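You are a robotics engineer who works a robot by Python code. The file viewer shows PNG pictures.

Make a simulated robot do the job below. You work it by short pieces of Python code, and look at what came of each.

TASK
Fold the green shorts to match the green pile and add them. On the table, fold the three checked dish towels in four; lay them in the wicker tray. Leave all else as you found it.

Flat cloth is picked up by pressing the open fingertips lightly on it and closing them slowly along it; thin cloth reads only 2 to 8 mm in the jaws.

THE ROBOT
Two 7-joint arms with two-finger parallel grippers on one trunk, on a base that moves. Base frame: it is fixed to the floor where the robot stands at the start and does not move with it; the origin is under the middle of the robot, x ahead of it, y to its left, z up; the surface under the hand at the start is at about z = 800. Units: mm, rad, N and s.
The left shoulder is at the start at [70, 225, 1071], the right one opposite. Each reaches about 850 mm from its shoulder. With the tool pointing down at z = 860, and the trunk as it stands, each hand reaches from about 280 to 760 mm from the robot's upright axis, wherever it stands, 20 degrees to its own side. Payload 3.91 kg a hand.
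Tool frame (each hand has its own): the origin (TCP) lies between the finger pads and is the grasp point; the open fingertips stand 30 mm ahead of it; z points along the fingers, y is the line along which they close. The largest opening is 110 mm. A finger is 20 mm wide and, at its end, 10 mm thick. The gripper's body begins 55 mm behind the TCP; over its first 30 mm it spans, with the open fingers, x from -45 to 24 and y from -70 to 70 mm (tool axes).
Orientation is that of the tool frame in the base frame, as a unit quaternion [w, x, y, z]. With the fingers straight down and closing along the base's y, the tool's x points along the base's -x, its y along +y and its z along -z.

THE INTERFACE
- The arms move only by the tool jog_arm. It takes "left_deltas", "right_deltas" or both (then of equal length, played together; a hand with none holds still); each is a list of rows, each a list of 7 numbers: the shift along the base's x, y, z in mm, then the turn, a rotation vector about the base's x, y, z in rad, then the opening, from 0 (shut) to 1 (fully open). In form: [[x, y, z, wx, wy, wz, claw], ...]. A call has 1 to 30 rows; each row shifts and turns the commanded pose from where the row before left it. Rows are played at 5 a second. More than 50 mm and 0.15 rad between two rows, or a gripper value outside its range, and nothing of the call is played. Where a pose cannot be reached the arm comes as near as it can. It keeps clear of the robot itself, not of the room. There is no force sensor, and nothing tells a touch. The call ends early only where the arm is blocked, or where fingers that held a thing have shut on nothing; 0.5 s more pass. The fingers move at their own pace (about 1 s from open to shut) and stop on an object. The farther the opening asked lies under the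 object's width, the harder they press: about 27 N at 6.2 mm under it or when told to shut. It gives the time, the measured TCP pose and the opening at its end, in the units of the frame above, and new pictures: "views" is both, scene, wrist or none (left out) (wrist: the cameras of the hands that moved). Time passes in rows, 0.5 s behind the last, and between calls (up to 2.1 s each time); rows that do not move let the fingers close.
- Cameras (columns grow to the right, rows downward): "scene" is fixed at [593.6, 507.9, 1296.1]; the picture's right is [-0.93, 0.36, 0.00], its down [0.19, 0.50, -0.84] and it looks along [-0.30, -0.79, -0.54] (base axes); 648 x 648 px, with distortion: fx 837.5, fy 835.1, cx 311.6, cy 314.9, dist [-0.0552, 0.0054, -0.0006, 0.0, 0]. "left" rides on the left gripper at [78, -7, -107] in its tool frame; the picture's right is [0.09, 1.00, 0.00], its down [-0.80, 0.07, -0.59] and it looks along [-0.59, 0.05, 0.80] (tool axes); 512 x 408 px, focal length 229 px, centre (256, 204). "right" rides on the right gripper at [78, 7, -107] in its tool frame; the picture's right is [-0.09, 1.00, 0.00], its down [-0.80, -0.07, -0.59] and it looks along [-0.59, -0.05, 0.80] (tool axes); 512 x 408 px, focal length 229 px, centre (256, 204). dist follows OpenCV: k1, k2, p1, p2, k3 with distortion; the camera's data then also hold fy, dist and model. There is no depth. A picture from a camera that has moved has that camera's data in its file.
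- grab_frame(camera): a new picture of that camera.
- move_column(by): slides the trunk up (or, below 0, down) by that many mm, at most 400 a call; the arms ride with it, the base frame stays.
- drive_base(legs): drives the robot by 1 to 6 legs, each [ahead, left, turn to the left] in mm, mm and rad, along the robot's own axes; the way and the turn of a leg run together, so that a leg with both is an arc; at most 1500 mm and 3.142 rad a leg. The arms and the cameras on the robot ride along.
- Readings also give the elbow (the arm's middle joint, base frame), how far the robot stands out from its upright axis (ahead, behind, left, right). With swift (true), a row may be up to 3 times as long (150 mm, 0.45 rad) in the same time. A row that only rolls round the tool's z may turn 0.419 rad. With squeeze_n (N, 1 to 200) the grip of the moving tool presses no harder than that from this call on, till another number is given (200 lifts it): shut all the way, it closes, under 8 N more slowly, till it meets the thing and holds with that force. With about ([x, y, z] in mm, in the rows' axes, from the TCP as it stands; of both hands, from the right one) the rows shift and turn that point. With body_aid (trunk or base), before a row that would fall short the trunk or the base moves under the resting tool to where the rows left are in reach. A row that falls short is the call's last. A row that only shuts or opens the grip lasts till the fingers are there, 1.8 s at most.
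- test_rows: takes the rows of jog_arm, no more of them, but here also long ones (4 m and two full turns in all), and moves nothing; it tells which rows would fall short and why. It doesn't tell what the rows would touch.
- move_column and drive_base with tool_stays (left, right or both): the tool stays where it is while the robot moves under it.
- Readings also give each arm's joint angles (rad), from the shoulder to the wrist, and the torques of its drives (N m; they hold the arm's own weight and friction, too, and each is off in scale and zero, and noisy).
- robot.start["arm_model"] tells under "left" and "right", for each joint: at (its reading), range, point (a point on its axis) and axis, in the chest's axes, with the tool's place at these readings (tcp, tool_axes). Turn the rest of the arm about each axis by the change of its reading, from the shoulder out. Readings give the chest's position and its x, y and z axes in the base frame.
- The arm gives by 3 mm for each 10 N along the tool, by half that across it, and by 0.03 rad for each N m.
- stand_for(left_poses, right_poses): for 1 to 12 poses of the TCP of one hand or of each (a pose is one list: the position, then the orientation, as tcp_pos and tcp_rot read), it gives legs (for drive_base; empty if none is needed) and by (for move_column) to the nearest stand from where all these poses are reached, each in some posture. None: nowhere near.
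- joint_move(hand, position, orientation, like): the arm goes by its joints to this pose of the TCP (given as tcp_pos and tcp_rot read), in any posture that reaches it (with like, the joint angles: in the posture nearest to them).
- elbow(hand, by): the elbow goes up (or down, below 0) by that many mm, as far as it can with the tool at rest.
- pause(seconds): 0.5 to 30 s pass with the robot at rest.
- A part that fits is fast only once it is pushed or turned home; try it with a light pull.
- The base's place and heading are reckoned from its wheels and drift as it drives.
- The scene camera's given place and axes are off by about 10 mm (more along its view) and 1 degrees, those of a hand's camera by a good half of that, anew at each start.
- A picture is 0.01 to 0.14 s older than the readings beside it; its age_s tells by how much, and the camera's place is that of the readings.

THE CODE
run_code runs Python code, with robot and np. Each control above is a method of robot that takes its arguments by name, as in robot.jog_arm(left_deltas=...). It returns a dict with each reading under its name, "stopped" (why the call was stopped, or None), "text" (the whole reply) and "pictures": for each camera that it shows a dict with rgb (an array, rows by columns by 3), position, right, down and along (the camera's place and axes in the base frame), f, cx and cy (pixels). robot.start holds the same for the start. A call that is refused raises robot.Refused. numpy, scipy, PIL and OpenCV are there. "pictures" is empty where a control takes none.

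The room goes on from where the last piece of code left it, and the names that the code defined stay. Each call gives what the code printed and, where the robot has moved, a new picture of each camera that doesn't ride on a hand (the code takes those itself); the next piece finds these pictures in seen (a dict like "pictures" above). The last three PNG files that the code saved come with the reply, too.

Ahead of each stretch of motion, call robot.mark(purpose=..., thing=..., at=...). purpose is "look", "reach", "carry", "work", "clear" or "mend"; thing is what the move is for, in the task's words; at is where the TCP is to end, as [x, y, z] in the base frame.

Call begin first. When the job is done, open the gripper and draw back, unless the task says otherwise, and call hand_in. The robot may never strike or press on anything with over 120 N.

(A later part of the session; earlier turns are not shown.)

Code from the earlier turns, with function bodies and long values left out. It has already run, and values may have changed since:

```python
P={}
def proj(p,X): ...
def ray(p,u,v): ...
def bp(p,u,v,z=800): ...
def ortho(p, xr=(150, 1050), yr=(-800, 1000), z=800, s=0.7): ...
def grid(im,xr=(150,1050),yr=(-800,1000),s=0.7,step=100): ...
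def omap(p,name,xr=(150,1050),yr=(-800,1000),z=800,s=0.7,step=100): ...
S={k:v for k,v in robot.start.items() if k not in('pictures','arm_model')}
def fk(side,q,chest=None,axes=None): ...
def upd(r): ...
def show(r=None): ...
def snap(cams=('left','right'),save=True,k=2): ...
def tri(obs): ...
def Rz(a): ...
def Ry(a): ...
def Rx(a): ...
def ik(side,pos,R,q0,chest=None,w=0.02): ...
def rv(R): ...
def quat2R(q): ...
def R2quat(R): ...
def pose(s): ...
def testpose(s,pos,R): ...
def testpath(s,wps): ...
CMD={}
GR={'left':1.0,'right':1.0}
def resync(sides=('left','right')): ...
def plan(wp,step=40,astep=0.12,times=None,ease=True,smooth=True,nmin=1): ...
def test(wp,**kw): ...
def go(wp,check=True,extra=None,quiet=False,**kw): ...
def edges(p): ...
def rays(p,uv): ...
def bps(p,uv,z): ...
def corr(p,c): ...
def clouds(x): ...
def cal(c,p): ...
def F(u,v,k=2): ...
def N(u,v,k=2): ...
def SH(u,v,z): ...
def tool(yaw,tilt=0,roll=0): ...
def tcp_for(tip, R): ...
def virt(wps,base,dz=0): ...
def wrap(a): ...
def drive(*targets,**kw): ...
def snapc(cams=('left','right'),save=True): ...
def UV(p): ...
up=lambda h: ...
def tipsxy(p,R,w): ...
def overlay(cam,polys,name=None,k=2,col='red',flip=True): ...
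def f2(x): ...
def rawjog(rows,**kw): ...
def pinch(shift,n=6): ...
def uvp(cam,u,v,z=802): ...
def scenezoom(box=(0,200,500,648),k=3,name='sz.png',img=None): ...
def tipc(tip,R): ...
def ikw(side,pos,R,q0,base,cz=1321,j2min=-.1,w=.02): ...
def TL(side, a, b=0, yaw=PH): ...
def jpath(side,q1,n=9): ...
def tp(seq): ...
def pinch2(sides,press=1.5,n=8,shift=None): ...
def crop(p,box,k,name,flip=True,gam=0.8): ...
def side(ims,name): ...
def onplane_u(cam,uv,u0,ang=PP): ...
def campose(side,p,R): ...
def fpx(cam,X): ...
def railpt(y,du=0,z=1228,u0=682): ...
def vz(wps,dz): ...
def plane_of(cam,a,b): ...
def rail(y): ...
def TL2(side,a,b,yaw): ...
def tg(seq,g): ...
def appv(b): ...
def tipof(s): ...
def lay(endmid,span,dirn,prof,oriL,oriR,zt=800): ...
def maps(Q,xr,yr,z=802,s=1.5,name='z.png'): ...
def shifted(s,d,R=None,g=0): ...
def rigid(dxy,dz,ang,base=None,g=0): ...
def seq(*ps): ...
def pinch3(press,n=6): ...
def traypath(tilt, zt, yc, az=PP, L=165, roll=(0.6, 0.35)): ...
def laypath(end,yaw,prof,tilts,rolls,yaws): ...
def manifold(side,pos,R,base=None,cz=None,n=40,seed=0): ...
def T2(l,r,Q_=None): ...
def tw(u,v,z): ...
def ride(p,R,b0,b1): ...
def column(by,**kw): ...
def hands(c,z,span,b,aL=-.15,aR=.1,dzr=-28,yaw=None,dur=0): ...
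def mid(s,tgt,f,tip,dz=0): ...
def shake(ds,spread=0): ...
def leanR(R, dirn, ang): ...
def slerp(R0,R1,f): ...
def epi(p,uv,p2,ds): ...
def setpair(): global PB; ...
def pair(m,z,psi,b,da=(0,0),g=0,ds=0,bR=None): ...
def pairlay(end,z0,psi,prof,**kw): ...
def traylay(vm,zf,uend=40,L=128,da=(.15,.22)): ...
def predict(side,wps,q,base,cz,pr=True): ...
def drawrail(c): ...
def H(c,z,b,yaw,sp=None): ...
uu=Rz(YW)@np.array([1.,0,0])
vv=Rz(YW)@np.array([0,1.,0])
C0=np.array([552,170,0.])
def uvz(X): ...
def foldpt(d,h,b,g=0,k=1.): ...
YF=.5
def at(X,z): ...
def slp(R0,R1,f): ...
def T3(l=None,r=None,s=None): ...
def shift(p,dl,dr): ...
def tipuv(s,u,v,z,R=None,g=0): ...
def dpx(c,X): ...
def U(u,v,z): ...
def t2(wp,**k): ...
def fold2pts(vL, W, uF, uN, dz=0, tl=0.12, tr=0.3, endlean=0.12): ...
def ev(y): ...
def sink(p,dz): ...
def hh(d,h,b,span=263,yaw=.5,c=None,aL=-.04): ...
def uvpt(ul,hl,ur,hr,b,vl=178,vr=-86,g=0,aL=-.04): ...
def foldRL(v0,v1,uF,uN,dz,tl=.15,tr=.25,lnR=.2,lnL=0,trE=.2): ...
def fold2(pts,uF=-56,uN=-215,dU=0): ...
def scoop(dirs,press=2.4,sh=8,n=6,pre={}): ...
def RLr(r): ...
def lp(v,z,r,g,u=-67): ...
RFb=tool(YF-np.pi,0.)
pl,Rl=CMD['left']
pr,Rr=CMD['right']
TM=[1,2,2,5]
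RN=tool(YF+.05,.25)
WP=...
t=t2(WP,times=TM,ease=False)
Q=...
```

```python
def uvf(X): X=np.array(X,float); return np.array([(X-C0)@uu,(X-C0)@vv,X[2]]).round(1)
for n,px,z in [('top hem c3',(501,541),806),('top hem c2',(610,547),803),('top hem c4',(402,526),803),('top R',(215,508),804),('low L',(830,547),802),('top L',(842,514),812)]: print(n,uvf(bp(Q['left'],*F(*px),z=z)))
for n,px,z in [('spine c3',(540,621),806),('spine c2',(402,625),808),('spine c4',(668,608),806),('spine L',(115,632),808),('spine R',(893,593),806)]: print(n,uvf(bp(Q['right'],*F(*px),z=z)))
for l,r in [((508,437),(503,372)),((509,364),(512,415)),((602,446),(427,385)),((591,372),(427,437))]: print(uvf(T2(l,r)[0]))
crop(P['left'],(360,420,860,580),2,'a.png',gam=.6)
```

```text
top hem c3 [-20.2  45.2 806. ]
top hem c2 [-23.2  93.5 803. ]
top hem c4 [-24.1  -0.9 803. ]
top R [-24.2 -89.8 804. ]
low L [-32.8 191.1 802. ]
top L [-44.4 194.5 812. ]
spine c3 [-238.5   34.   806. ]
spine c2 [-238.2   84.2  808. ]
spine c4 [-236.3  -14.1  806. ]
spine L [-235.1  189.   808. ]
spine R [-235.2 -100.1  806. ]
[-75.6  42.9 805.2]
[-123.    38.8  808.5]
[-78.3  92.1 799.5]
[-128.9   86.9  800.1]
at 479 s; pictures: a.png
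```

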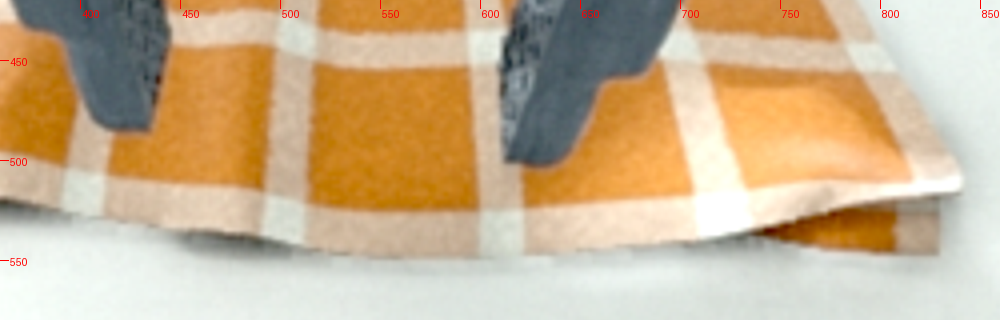

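```python
pN=tcp_for(U(-219,40.5,802.8),RN)
robot.mark(purpose='reach',thing='orange checked dish towel',at=[float(x) for x in pN])
go({'right':[(pN+up(10),RN,.44),(pN,RN,.44)]},times=[2.5,1.5],ease=False)
def pinch4(press,n=7):
    rows={}
    for s,d in press.items():
        g=np.linspace(GR[s],0,n+1)[1:]
        rows[s]=[list(-up(d))+[0,0,0,GR[s]]]+[[0,0,-.01,0,0,0,x] for x in g]+[[0,0,0,0,0,0,0]]
    return rawjog(rows)
r=pinch4({'right':2.2})
Q=snapc(('left','right'))
```

```text
right 4 rows; at [341.8 102.  833.8] err [-0.5  0.3 -0.5] rot [ 0.008 -0.004  0.002] w 48.0 q [1.206, 0.333, -1.918, 1.92, -1.138, -0.728, 2.787]
right at [341.3 102.7 833.8] err [-1.   1.   1.7] w 7.0 stopped None
at 489 s; pictures: scene, left.png, right.png
```

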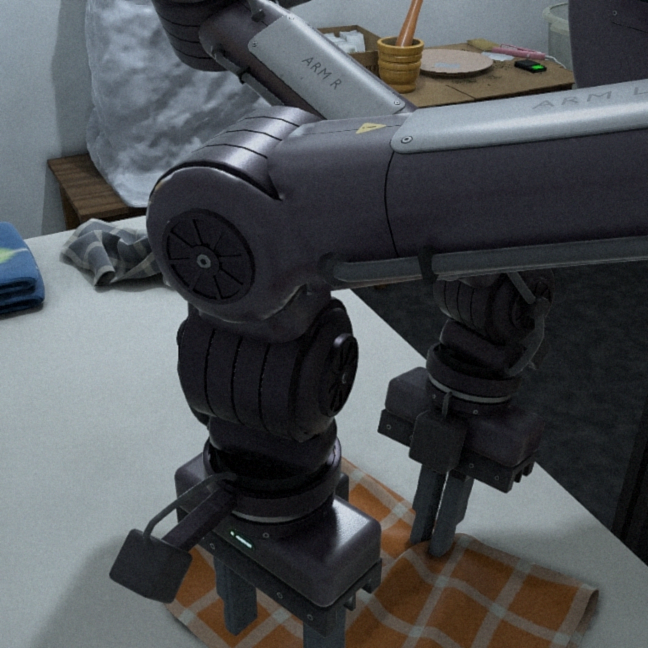

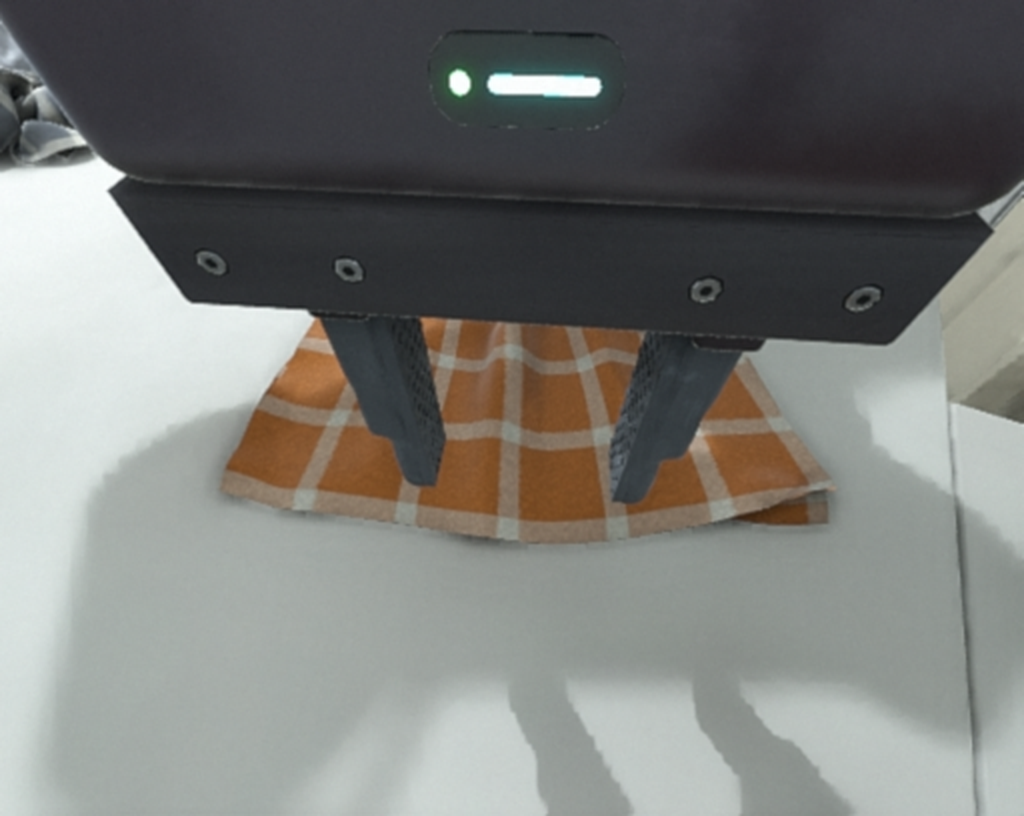

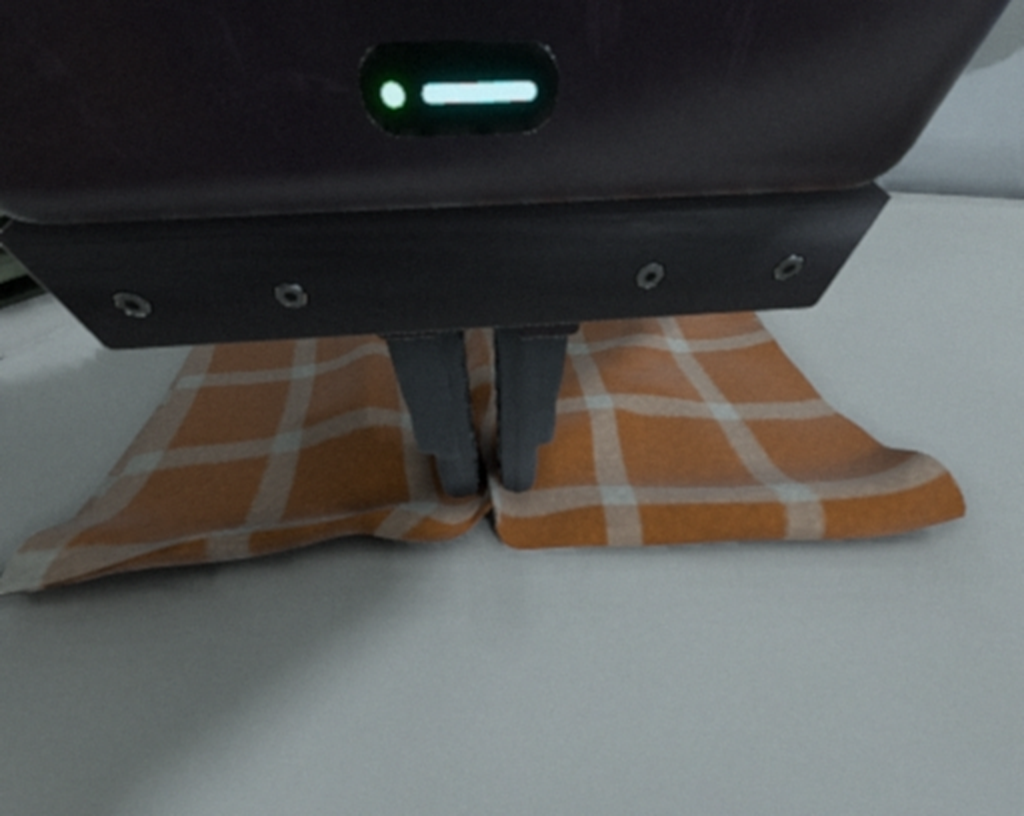

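```python
R_=tool(YF+.08,.25); q1=tcp_for(U(-222,40.5,813),R_); q2=tcp_for(U(-240,40,813),R_)
robot.mark(purpose='work',thing='orange checked dish towel',at=[float(x) for x in q2])
go({'right':[(q1,R_,0),(q2,R_,0)]},times=[2,2],ease=False)
Q=snapc(('left','right'))
```

```text
right 4 rows; at [323.1  90.5 844.1] err [-1.  -0.8 -0.4] rot [ 0.005 -0.001 -0.001] w 2.0 q [1.203, 0.353, -1.915, 2.004, -1.19, -0.757, 2.836]
at 491 s; pictures: scene, left.png, right.png
```

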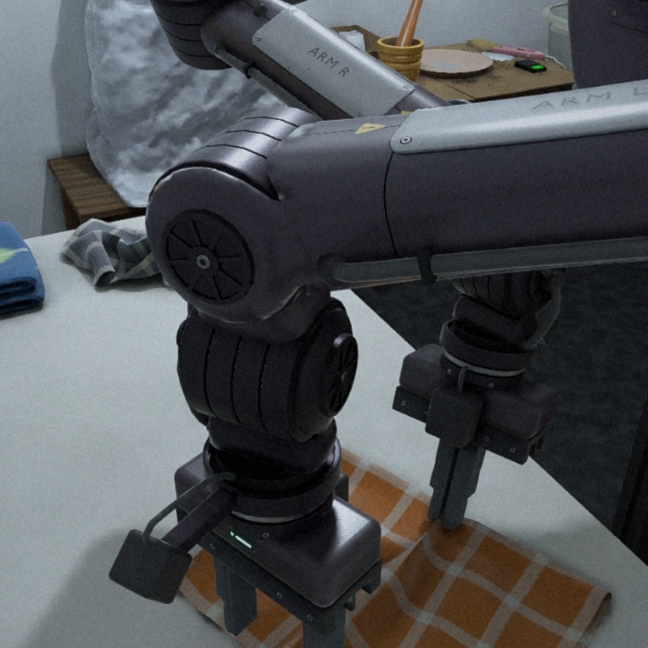

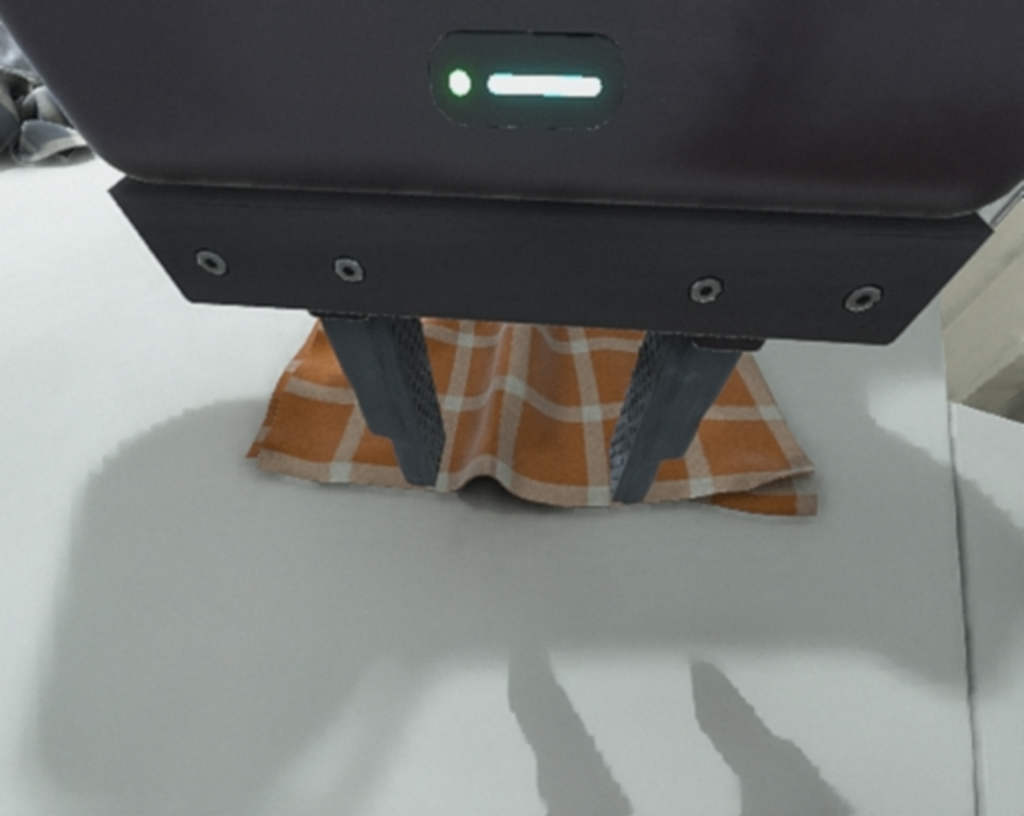

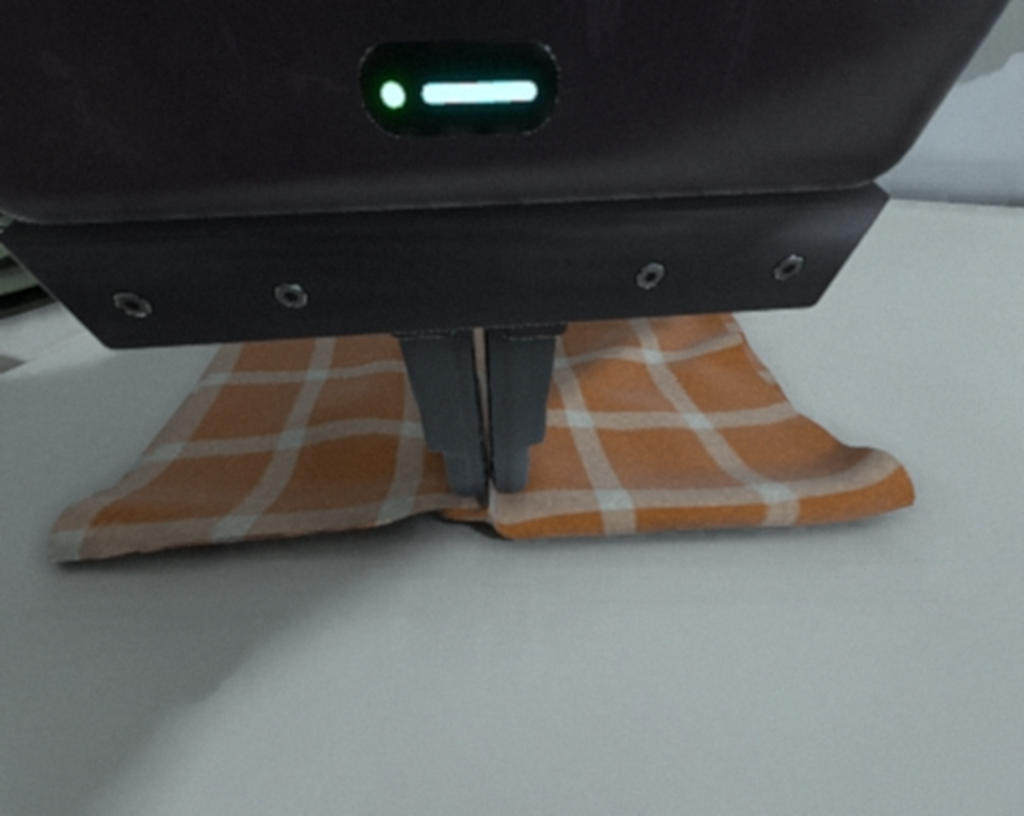

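```python
crop(P['left'],(400,420,660,540),5,'a.png',gam=.4); crop(P['left'],(220,380,860,560),2,'b.png',gam=.6)
for n,px,z in [('arch',(486,478),815),('hem c2',(598,505),803),('hem',(437,491),803),('low L',(817,515),802),('low L2',(735,509),802),('low R',(246,457),802),('top R',(260,470),804)]: print(n,uvf(bp(Q['left'],*F(*px),z=z)))
```

```text
arch [-46.3  35.2 815. ]
hem c2 [-43.4  88.2 803. ]
hem [-43.4  11.2 803. ]
low L [-48.3 189.7 802. ]
low L2 [-47.8 152.4 802. ]
low R [-53.6 -89.7 802. ]
top R [-46. -78. 804.]
at 491 s; pictures: a.png, b.png
```

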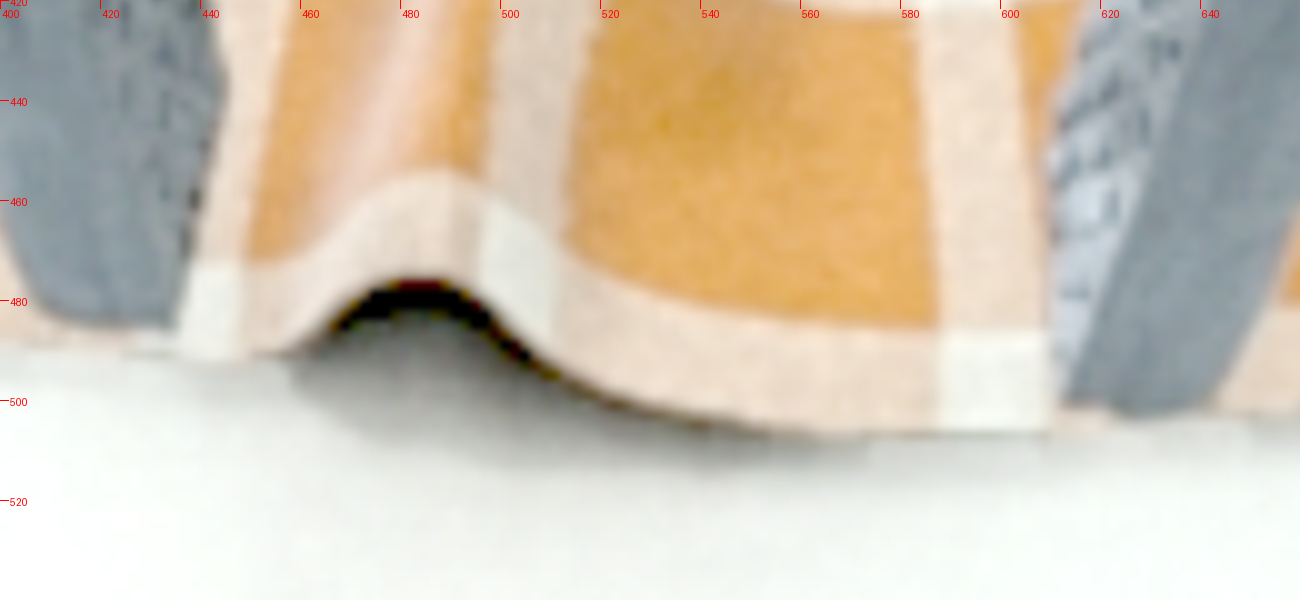

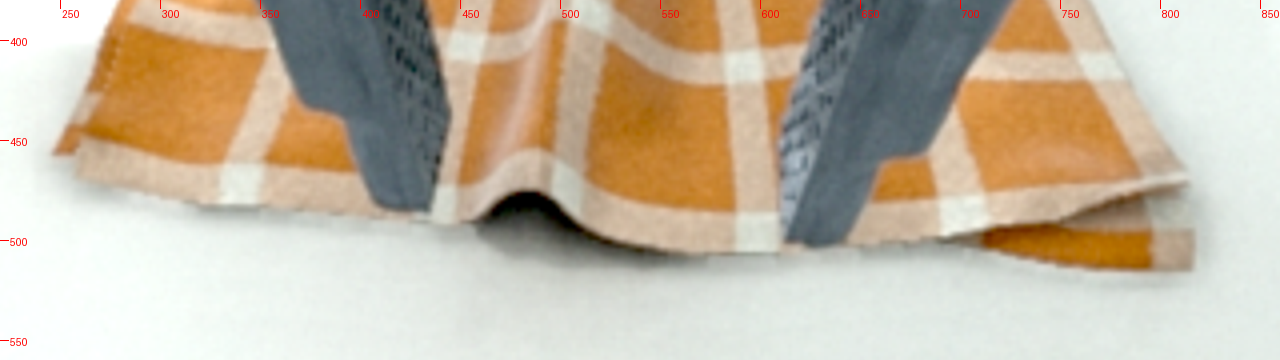

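```python
resync(['left'])
YF2=.52; RFb=tool(YF2-np.pi,.06); print(RFb[:,2],RFb[:,0])
pF=tcp_for(U(-58,54,802.8),RFb); print(pF,uvf(pF))
robot.mark(purpose='reach',thing='orange checked dish towel',at=[float(x) for x in pF])
go({'left':[(pF+up(22),RFb,.51),(pF+up(7),RFb,.51),(pF,RFb,.51)]},times=[2.5,1.2,1.2],ease=False)
Q=snapc(('left',)); crop(P['left'],(380,380,680,560),4,'a.png',gam=.45)
```

```text
[-0.052 -0.03  -0.998] [ 0.866  0.496 -0.06 ]
[468.11  185.517 833.346] [-66.2  53.8 833.3]
left 5 rows; at [468.4 184.5 833.4] err [ 0.3 -1.   0.1] rot [ 0.005 -0.005  0.004] w 55.0 q [1.312, 0.213, -1.827, 1.269, -1.213, -0.101, -0.248]
at 493 s; pictures: scene, left.png, a.png
```

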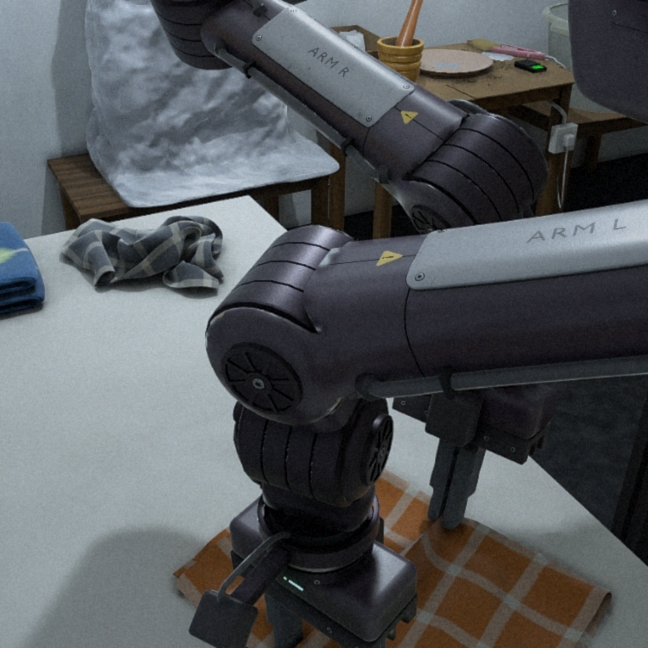

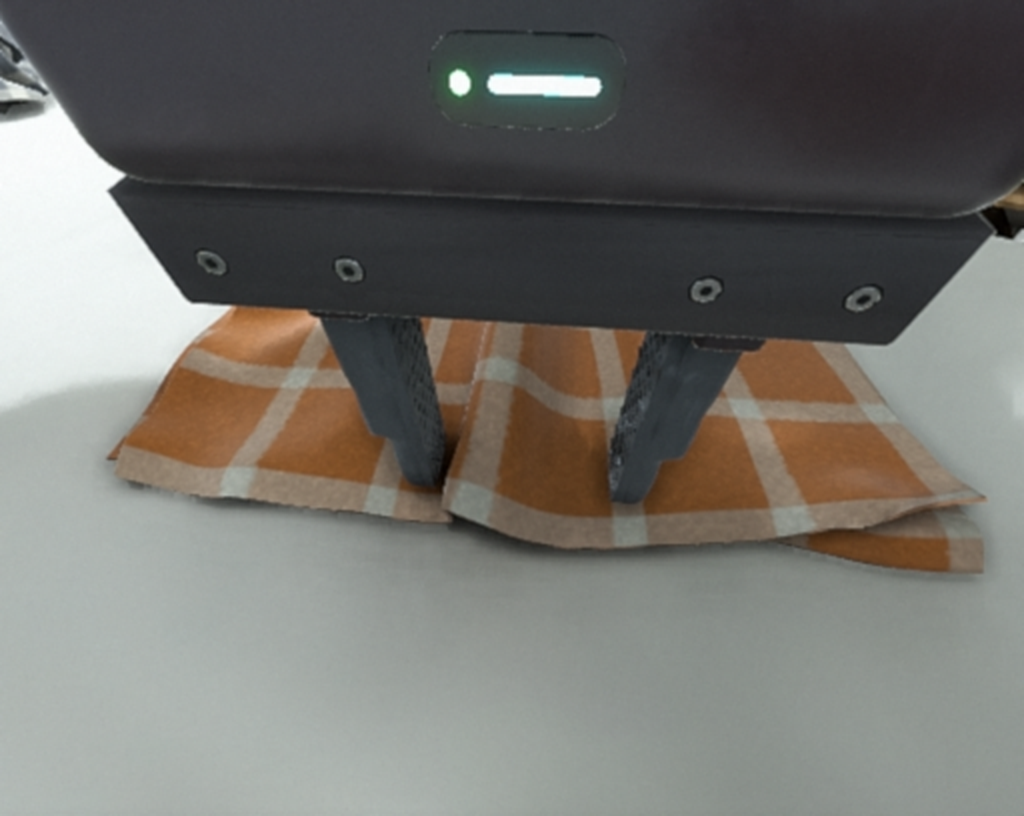

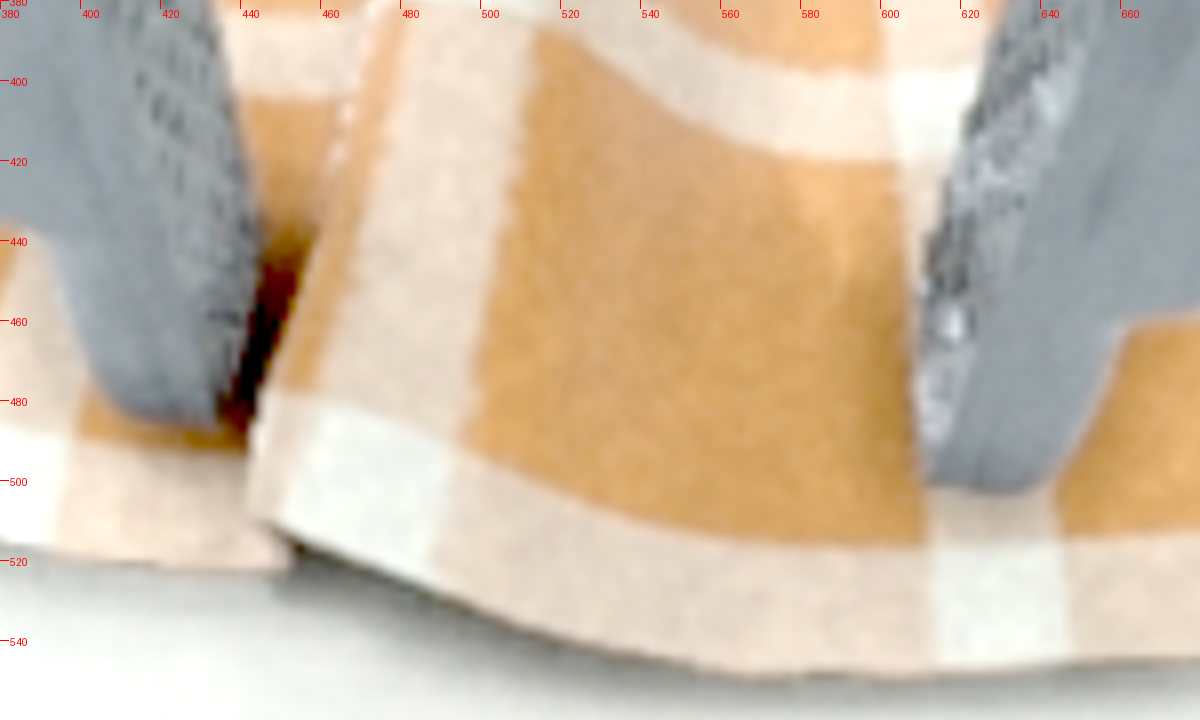

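```python
import inspect
Q=snapc(['scene','left','right'],True)
show()
```

```text
left [468.4, 184.5, 833.4] [0.006, 0.966, 0.259, -0.026] w 55.0 q [1.312, 0.213, -1.827, 1.269, -1.213, -0.101, -0.248]
right [323.1, 90.4, 844.0] [0.121, -0.283, 0.951, 0.038] w 2.0 q [1.203, 0.353, -1.915, 2.004, -1.19, -0.757, 2.834]
base [17.5, 29.7, 0.262] chest [24.3, 31.4, 1285.1] t 493.3 stopped None
at 493 s; pictures: scene.png, left.png, right.png
```

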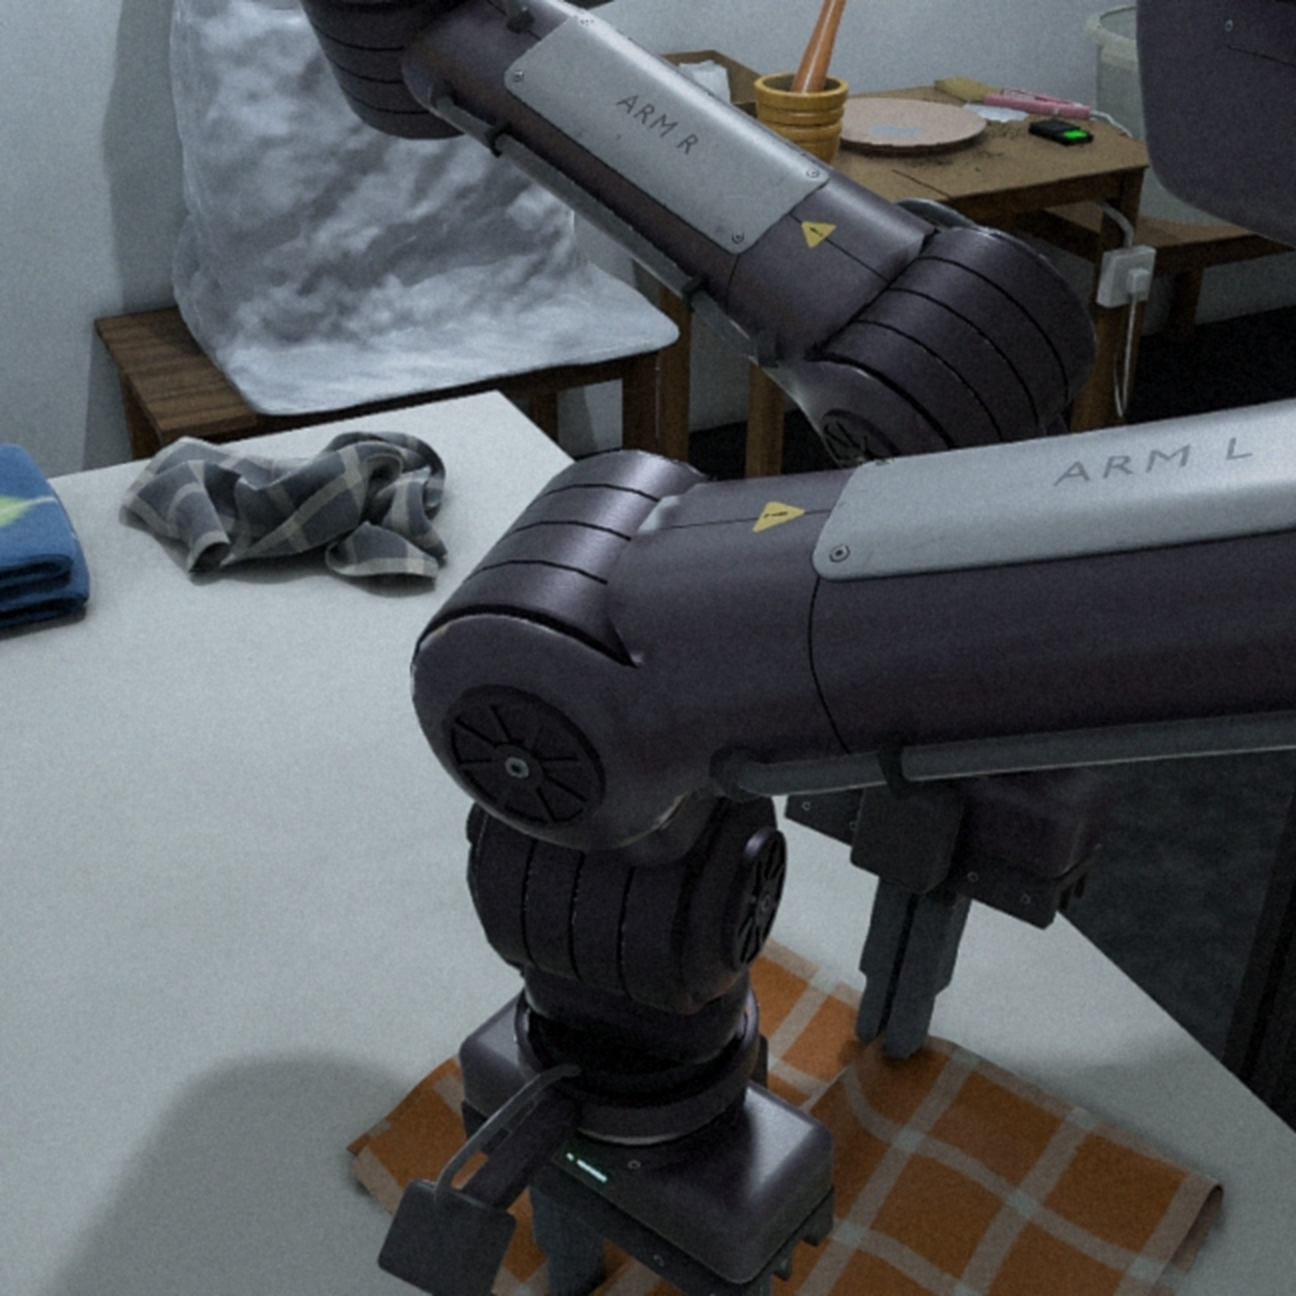

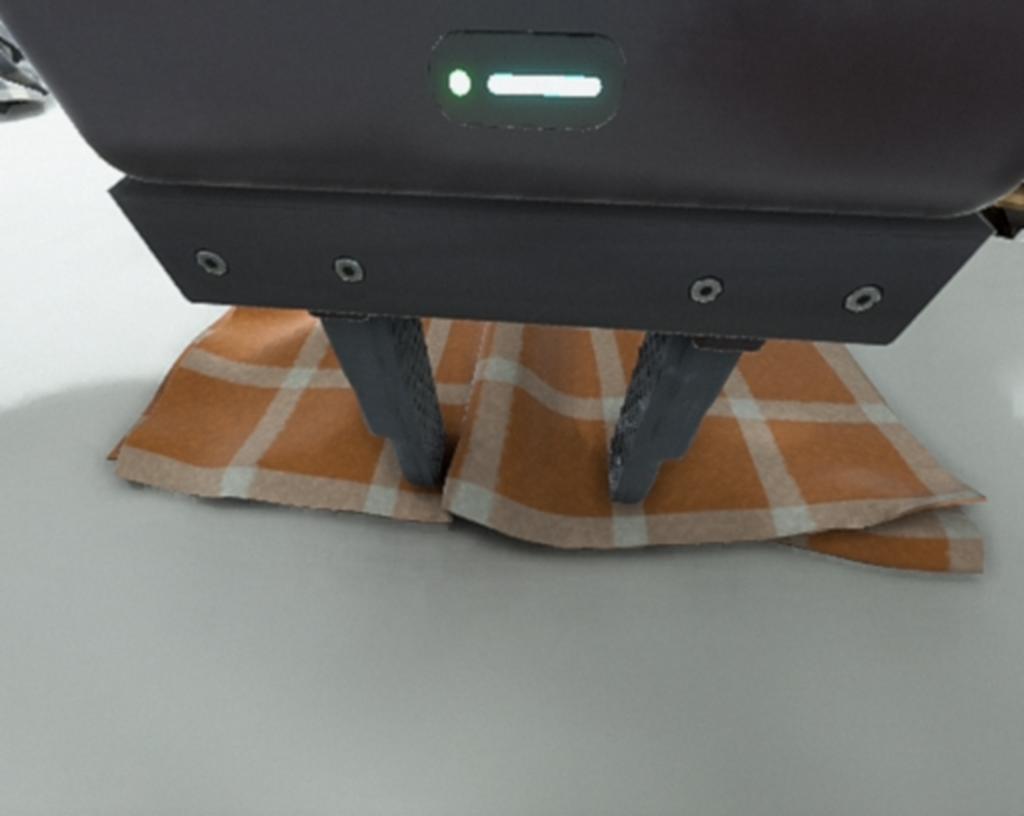

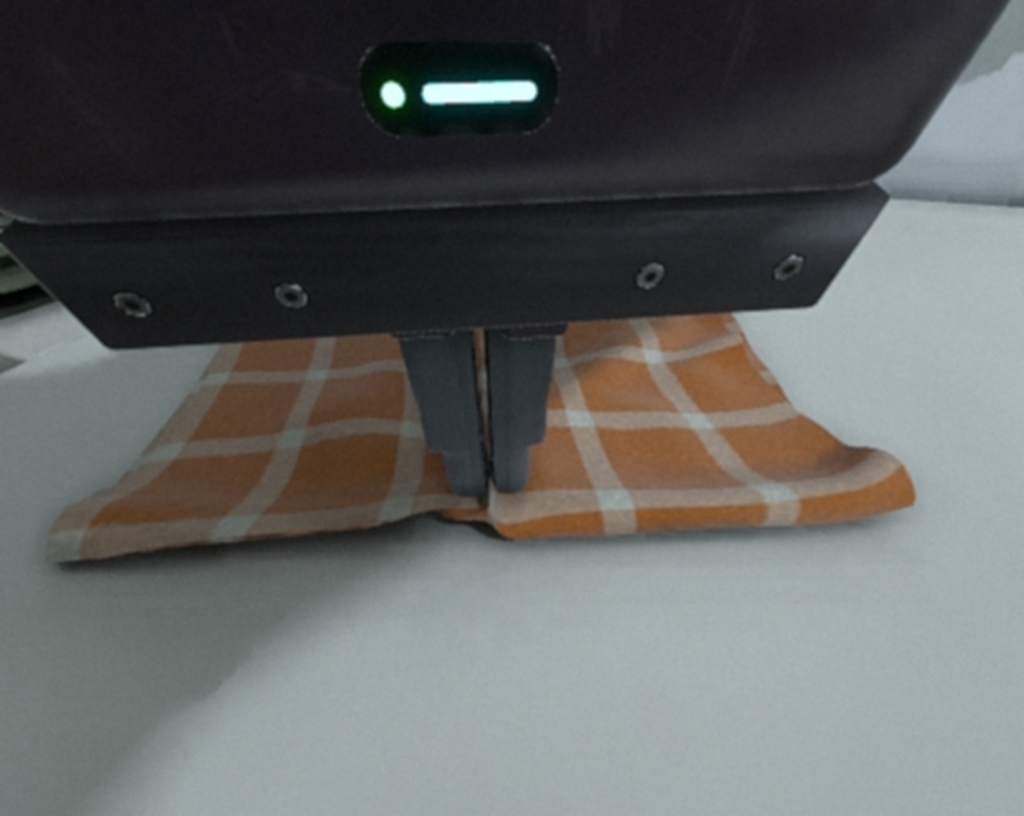

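```python
robot.mark(purpose='reach',thing='orange checked dish towel',at=[468,185,830])
g0=GR['left']
rows=[[0,0,-3.5,0,0,0,g0]]+[[0,0,-.01,0,0,0,x] for x in np.linspace(g0,.17,6)[1:]]
r=rawjog({'left':rows})
Q=snapc(['left'],True); show()
crop(P['left'],(190,60,330,200),7,'c.png')
```

```text
left at [468.8 183.5 833. ] err [ 0.7 -2.   3.2] w 16.2 stopped None
left [468.8, 183.5, 833.0] [0.008, 0.966, 0.258, -0.025] w 16.2 q [1.311, 0.213, -1.827, 1.267, -1.208, -0.103, -0.251]
right [322.9, 90.2, 844.1] [0.121, -0.283, 0.951, 0.038] w 2.0 q [1.203, 0.353, -1.915, 2.002, -1.189, -0.756, 2.834]
base [17.5, 29.7, 0.262] chest [23.7, 30.9, 1285.2] t 495.9 stopped None
at 496 s; pictures: scene, left.png, c.png
```

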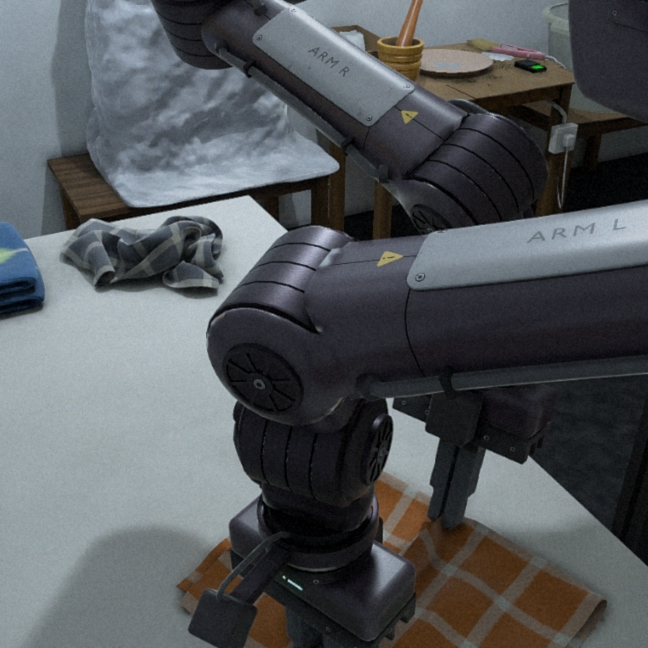

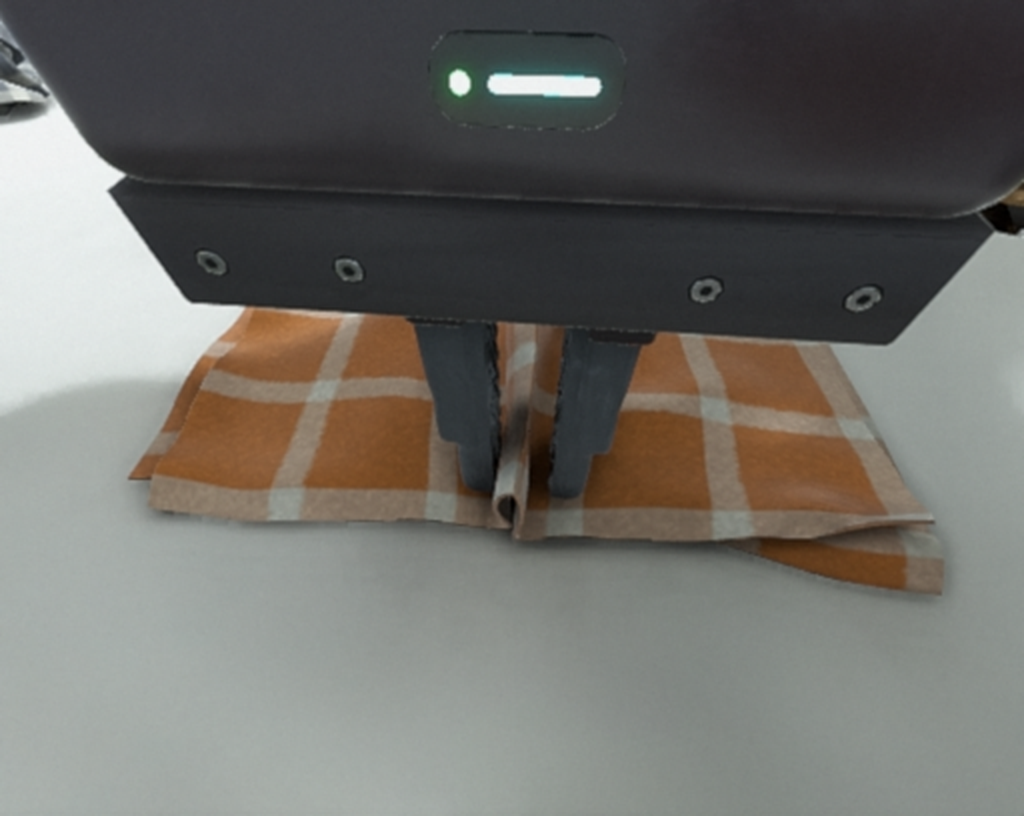

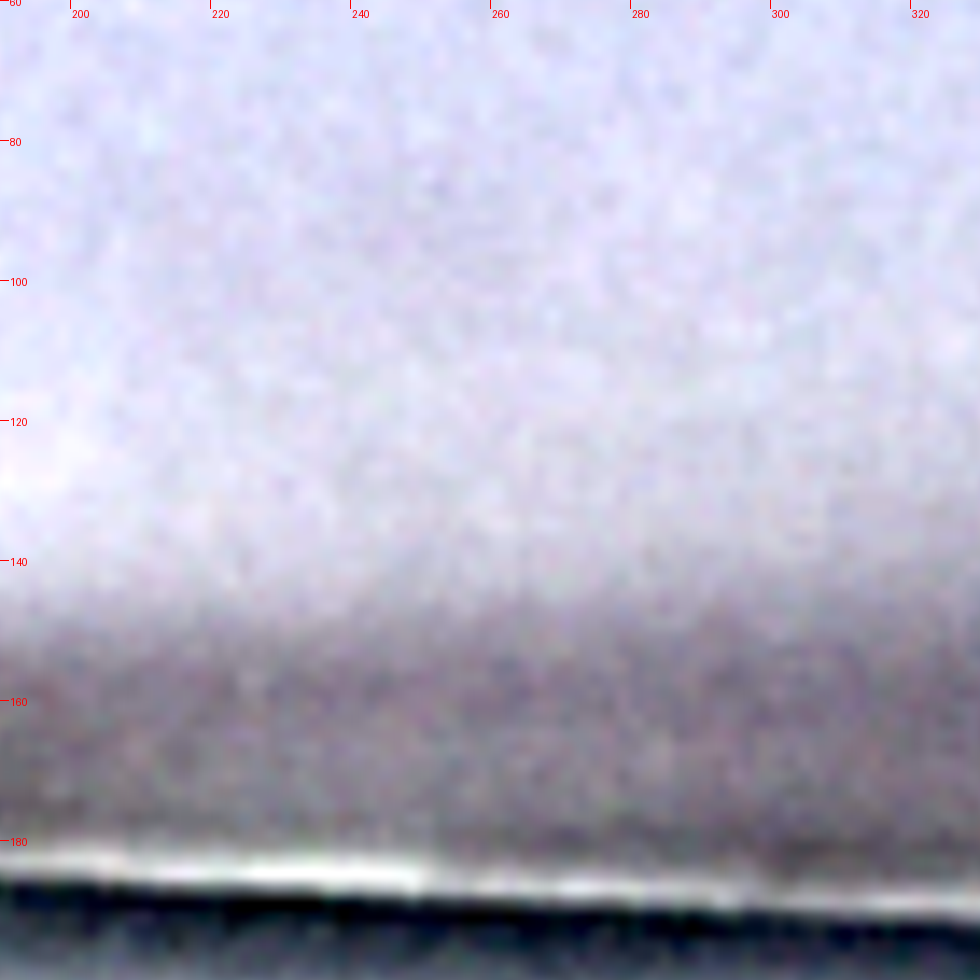

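```python
rows=[[0,0,-.01,0,0,0,.11],[0,0,-.01,0,0,0,.055],[0,0,0,0,0,0,0]]
r=rawjog({'left':rows})
Q=snapc(['left'],True); show()
from PIL import Image
def hz(c,box,k=6,name='c.png',gam=.8):
    im=Image.open(c+'.png').crop(box); im=im.resize((int(im.width*k/2),int(im.height*k/2)),Image.BICUBIC)
    a=(np.array(im)/255.)**gam; Image.fromarray((a*255).astype('uint8')).save(name)
hz('left',(400,380,660,620),8)
```

```text
left at [469.1 183.2 833. ] err [ 1.  -2.3  3.2] w 3.5 stopped None
left [469.1, 183.2, 833.0] [0.009, 0.965, 0.26, -0.027] w 3.5 q [1.311, 0.211, -1.826, 1.262, -1.21, -0.099, -0.25]
right [322.9, 90.2, 844.1] [0.121, -0.283, 0.951, 0.038] w 2.0 q [1.203, 0.353, -1.915, 2.002, -1.189, -0.756, 2.834]
base [17.5, 29.7, 0.262] chest [23.6, 30.9, 1285.2] t 497.5 stopped None
at 498 s; pictures: scene, left.png, c.png
```

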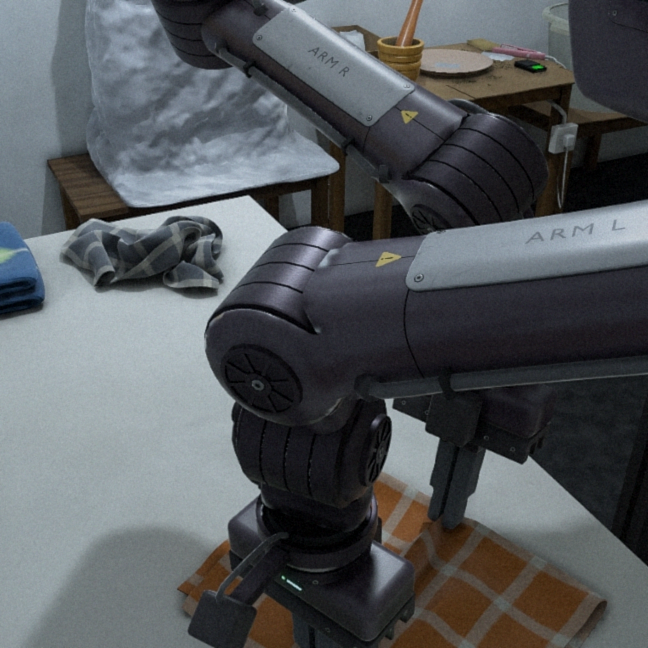

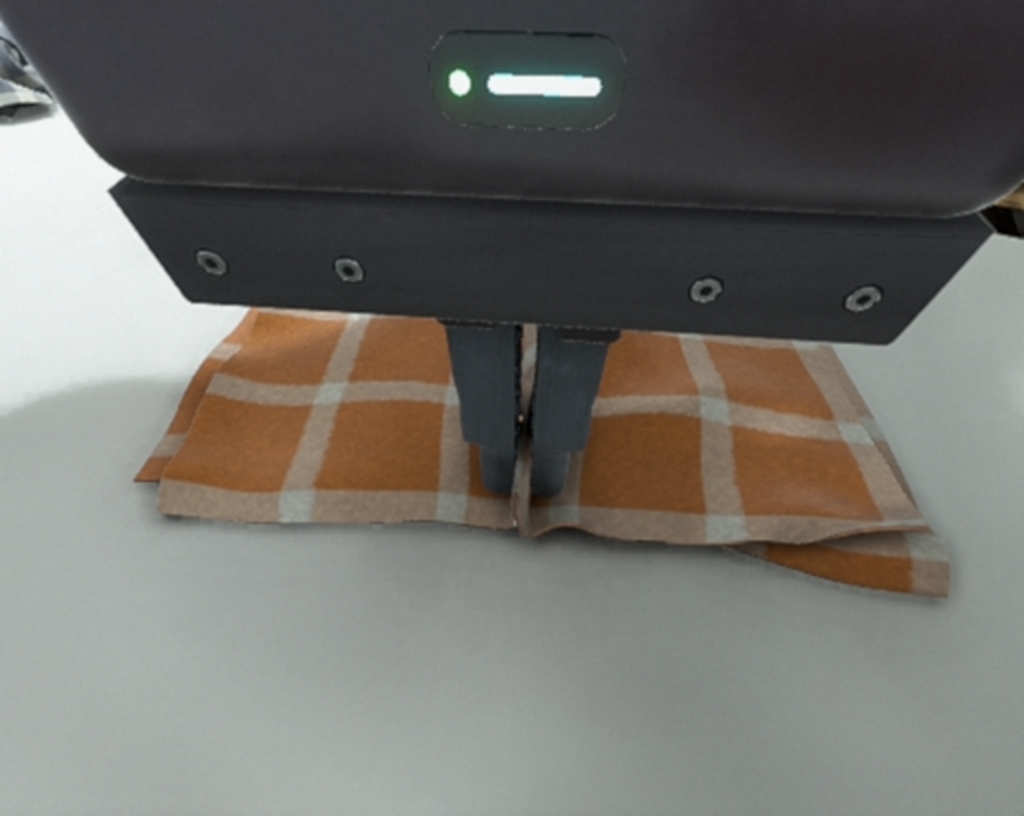

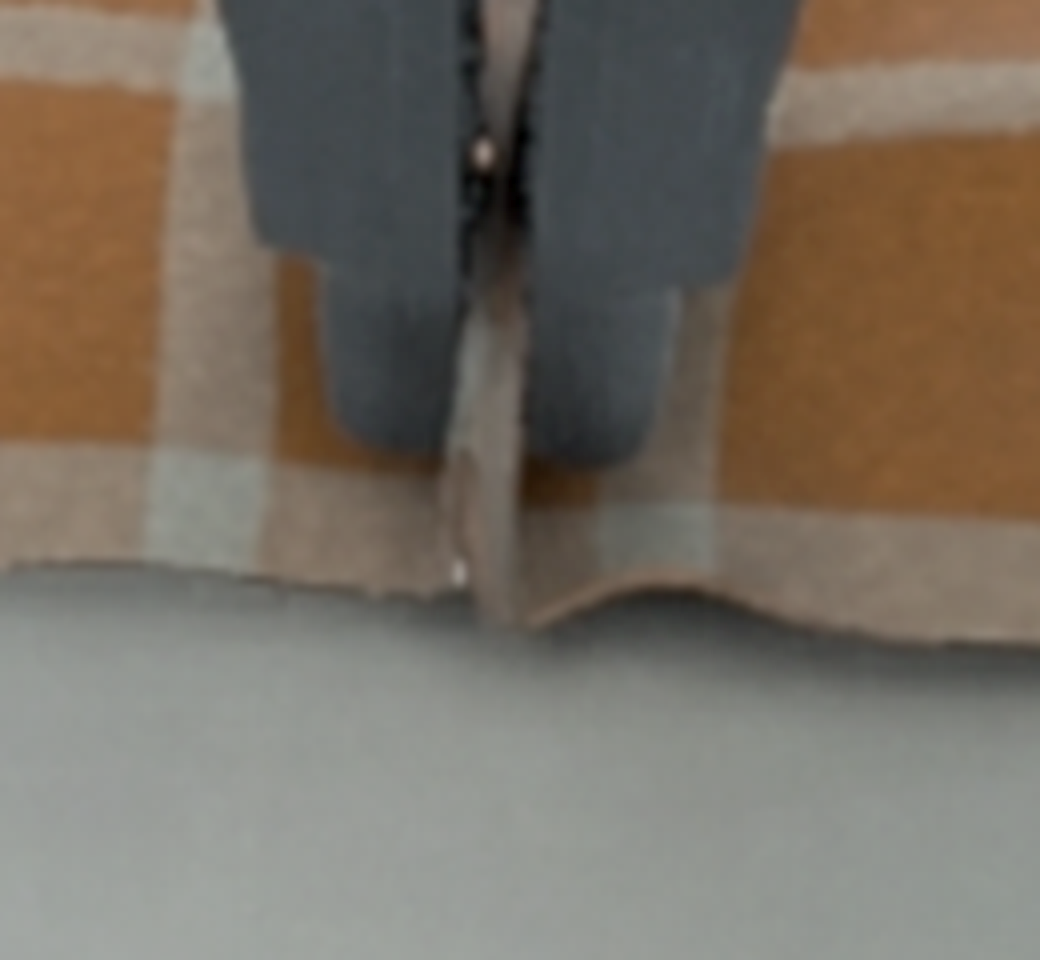

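```python
CMD['left']=(CMD['left'][0]+up(3.5),CMD['left'][1])  # plan from true height
_sv=CMD['left']
setpair()
CMD['left']=(CMD['left'][0]-up(3.5),CMD['left'][1])
m0=PB['mid'].copy(); psi=PB['psi']
print(uvz(tipof('left')) if 'uvz' in globals() else '', uvz(tipof('right')))
A0=pair(m0,835,psi+.04,0)
A1=[pair(m0+[3,-2,0],870,psi+.12,0),pair(m0+[35,-18,0],945,psi+.35,.1)]
print(t2({s:[a[s] for a in [A0]+A1] for s in CMD}))
print([ (s,a[s][0].round(0)) for a in [A0]+A1 for s in a])
```

```text
0.5800571612194511 162.88354913237265 [398.428 139.987 809.402] -12.14439952775058
[-68.  54. 800.] [-230.   41.  815.]
ok
[('left', array([466., 188., 859.])), ('right', array([326.,  88., 870.])), ('left', array([465., 192., 894.])), ('right', array([333.,  81., 905.])), ('left', array([481., 190., 969.])), ('right', array([378.,  52., 980.]))]
at 498 s; pictures: scene
```

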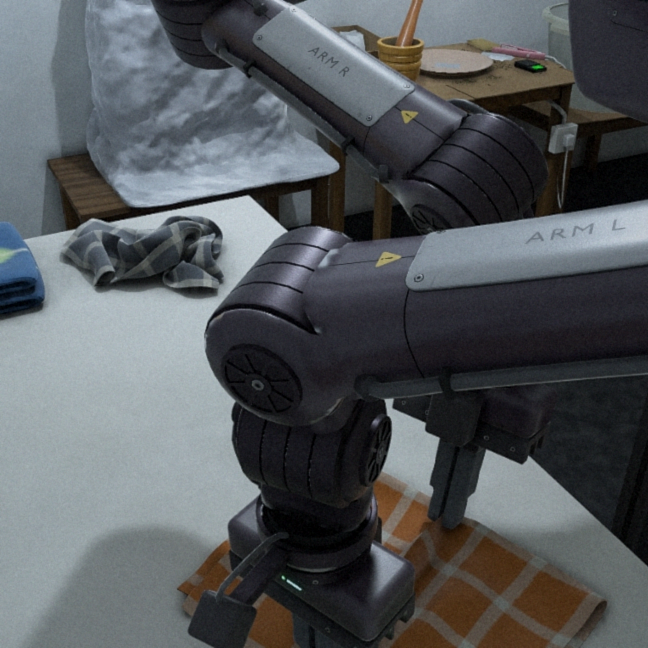

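```python
robot.mark(purpose='work',thing='orange checked dish towel',at=A1[1]['left'][0].tolist())
go({s:[A0[s]] for s in CMD},step=14)
Q=snapc(['left','right'],True)
hz('left',(340,380,720,660),6)
```

```text
left 4 rows; at [466.2 186.9 859. ] err [-0.  -1.4  0.1] rot [ 0.001 -0.001  0.004] w 3.5 q [1.346, 0.253, -1.787, 1.342, -1.264, -0.096, -0.18]
right 4 rows; at [325.5  87.3 869.2] err [-0.6 -1.1 -0.9] rot [ 0.007 -0.    -0.007] w 2.0 q [1.26, 0.372, -1.887, 2.072, -1.246, -0.707, 2.862]
at 499 s; pictures: scene, left.png, right.png, c.png
```

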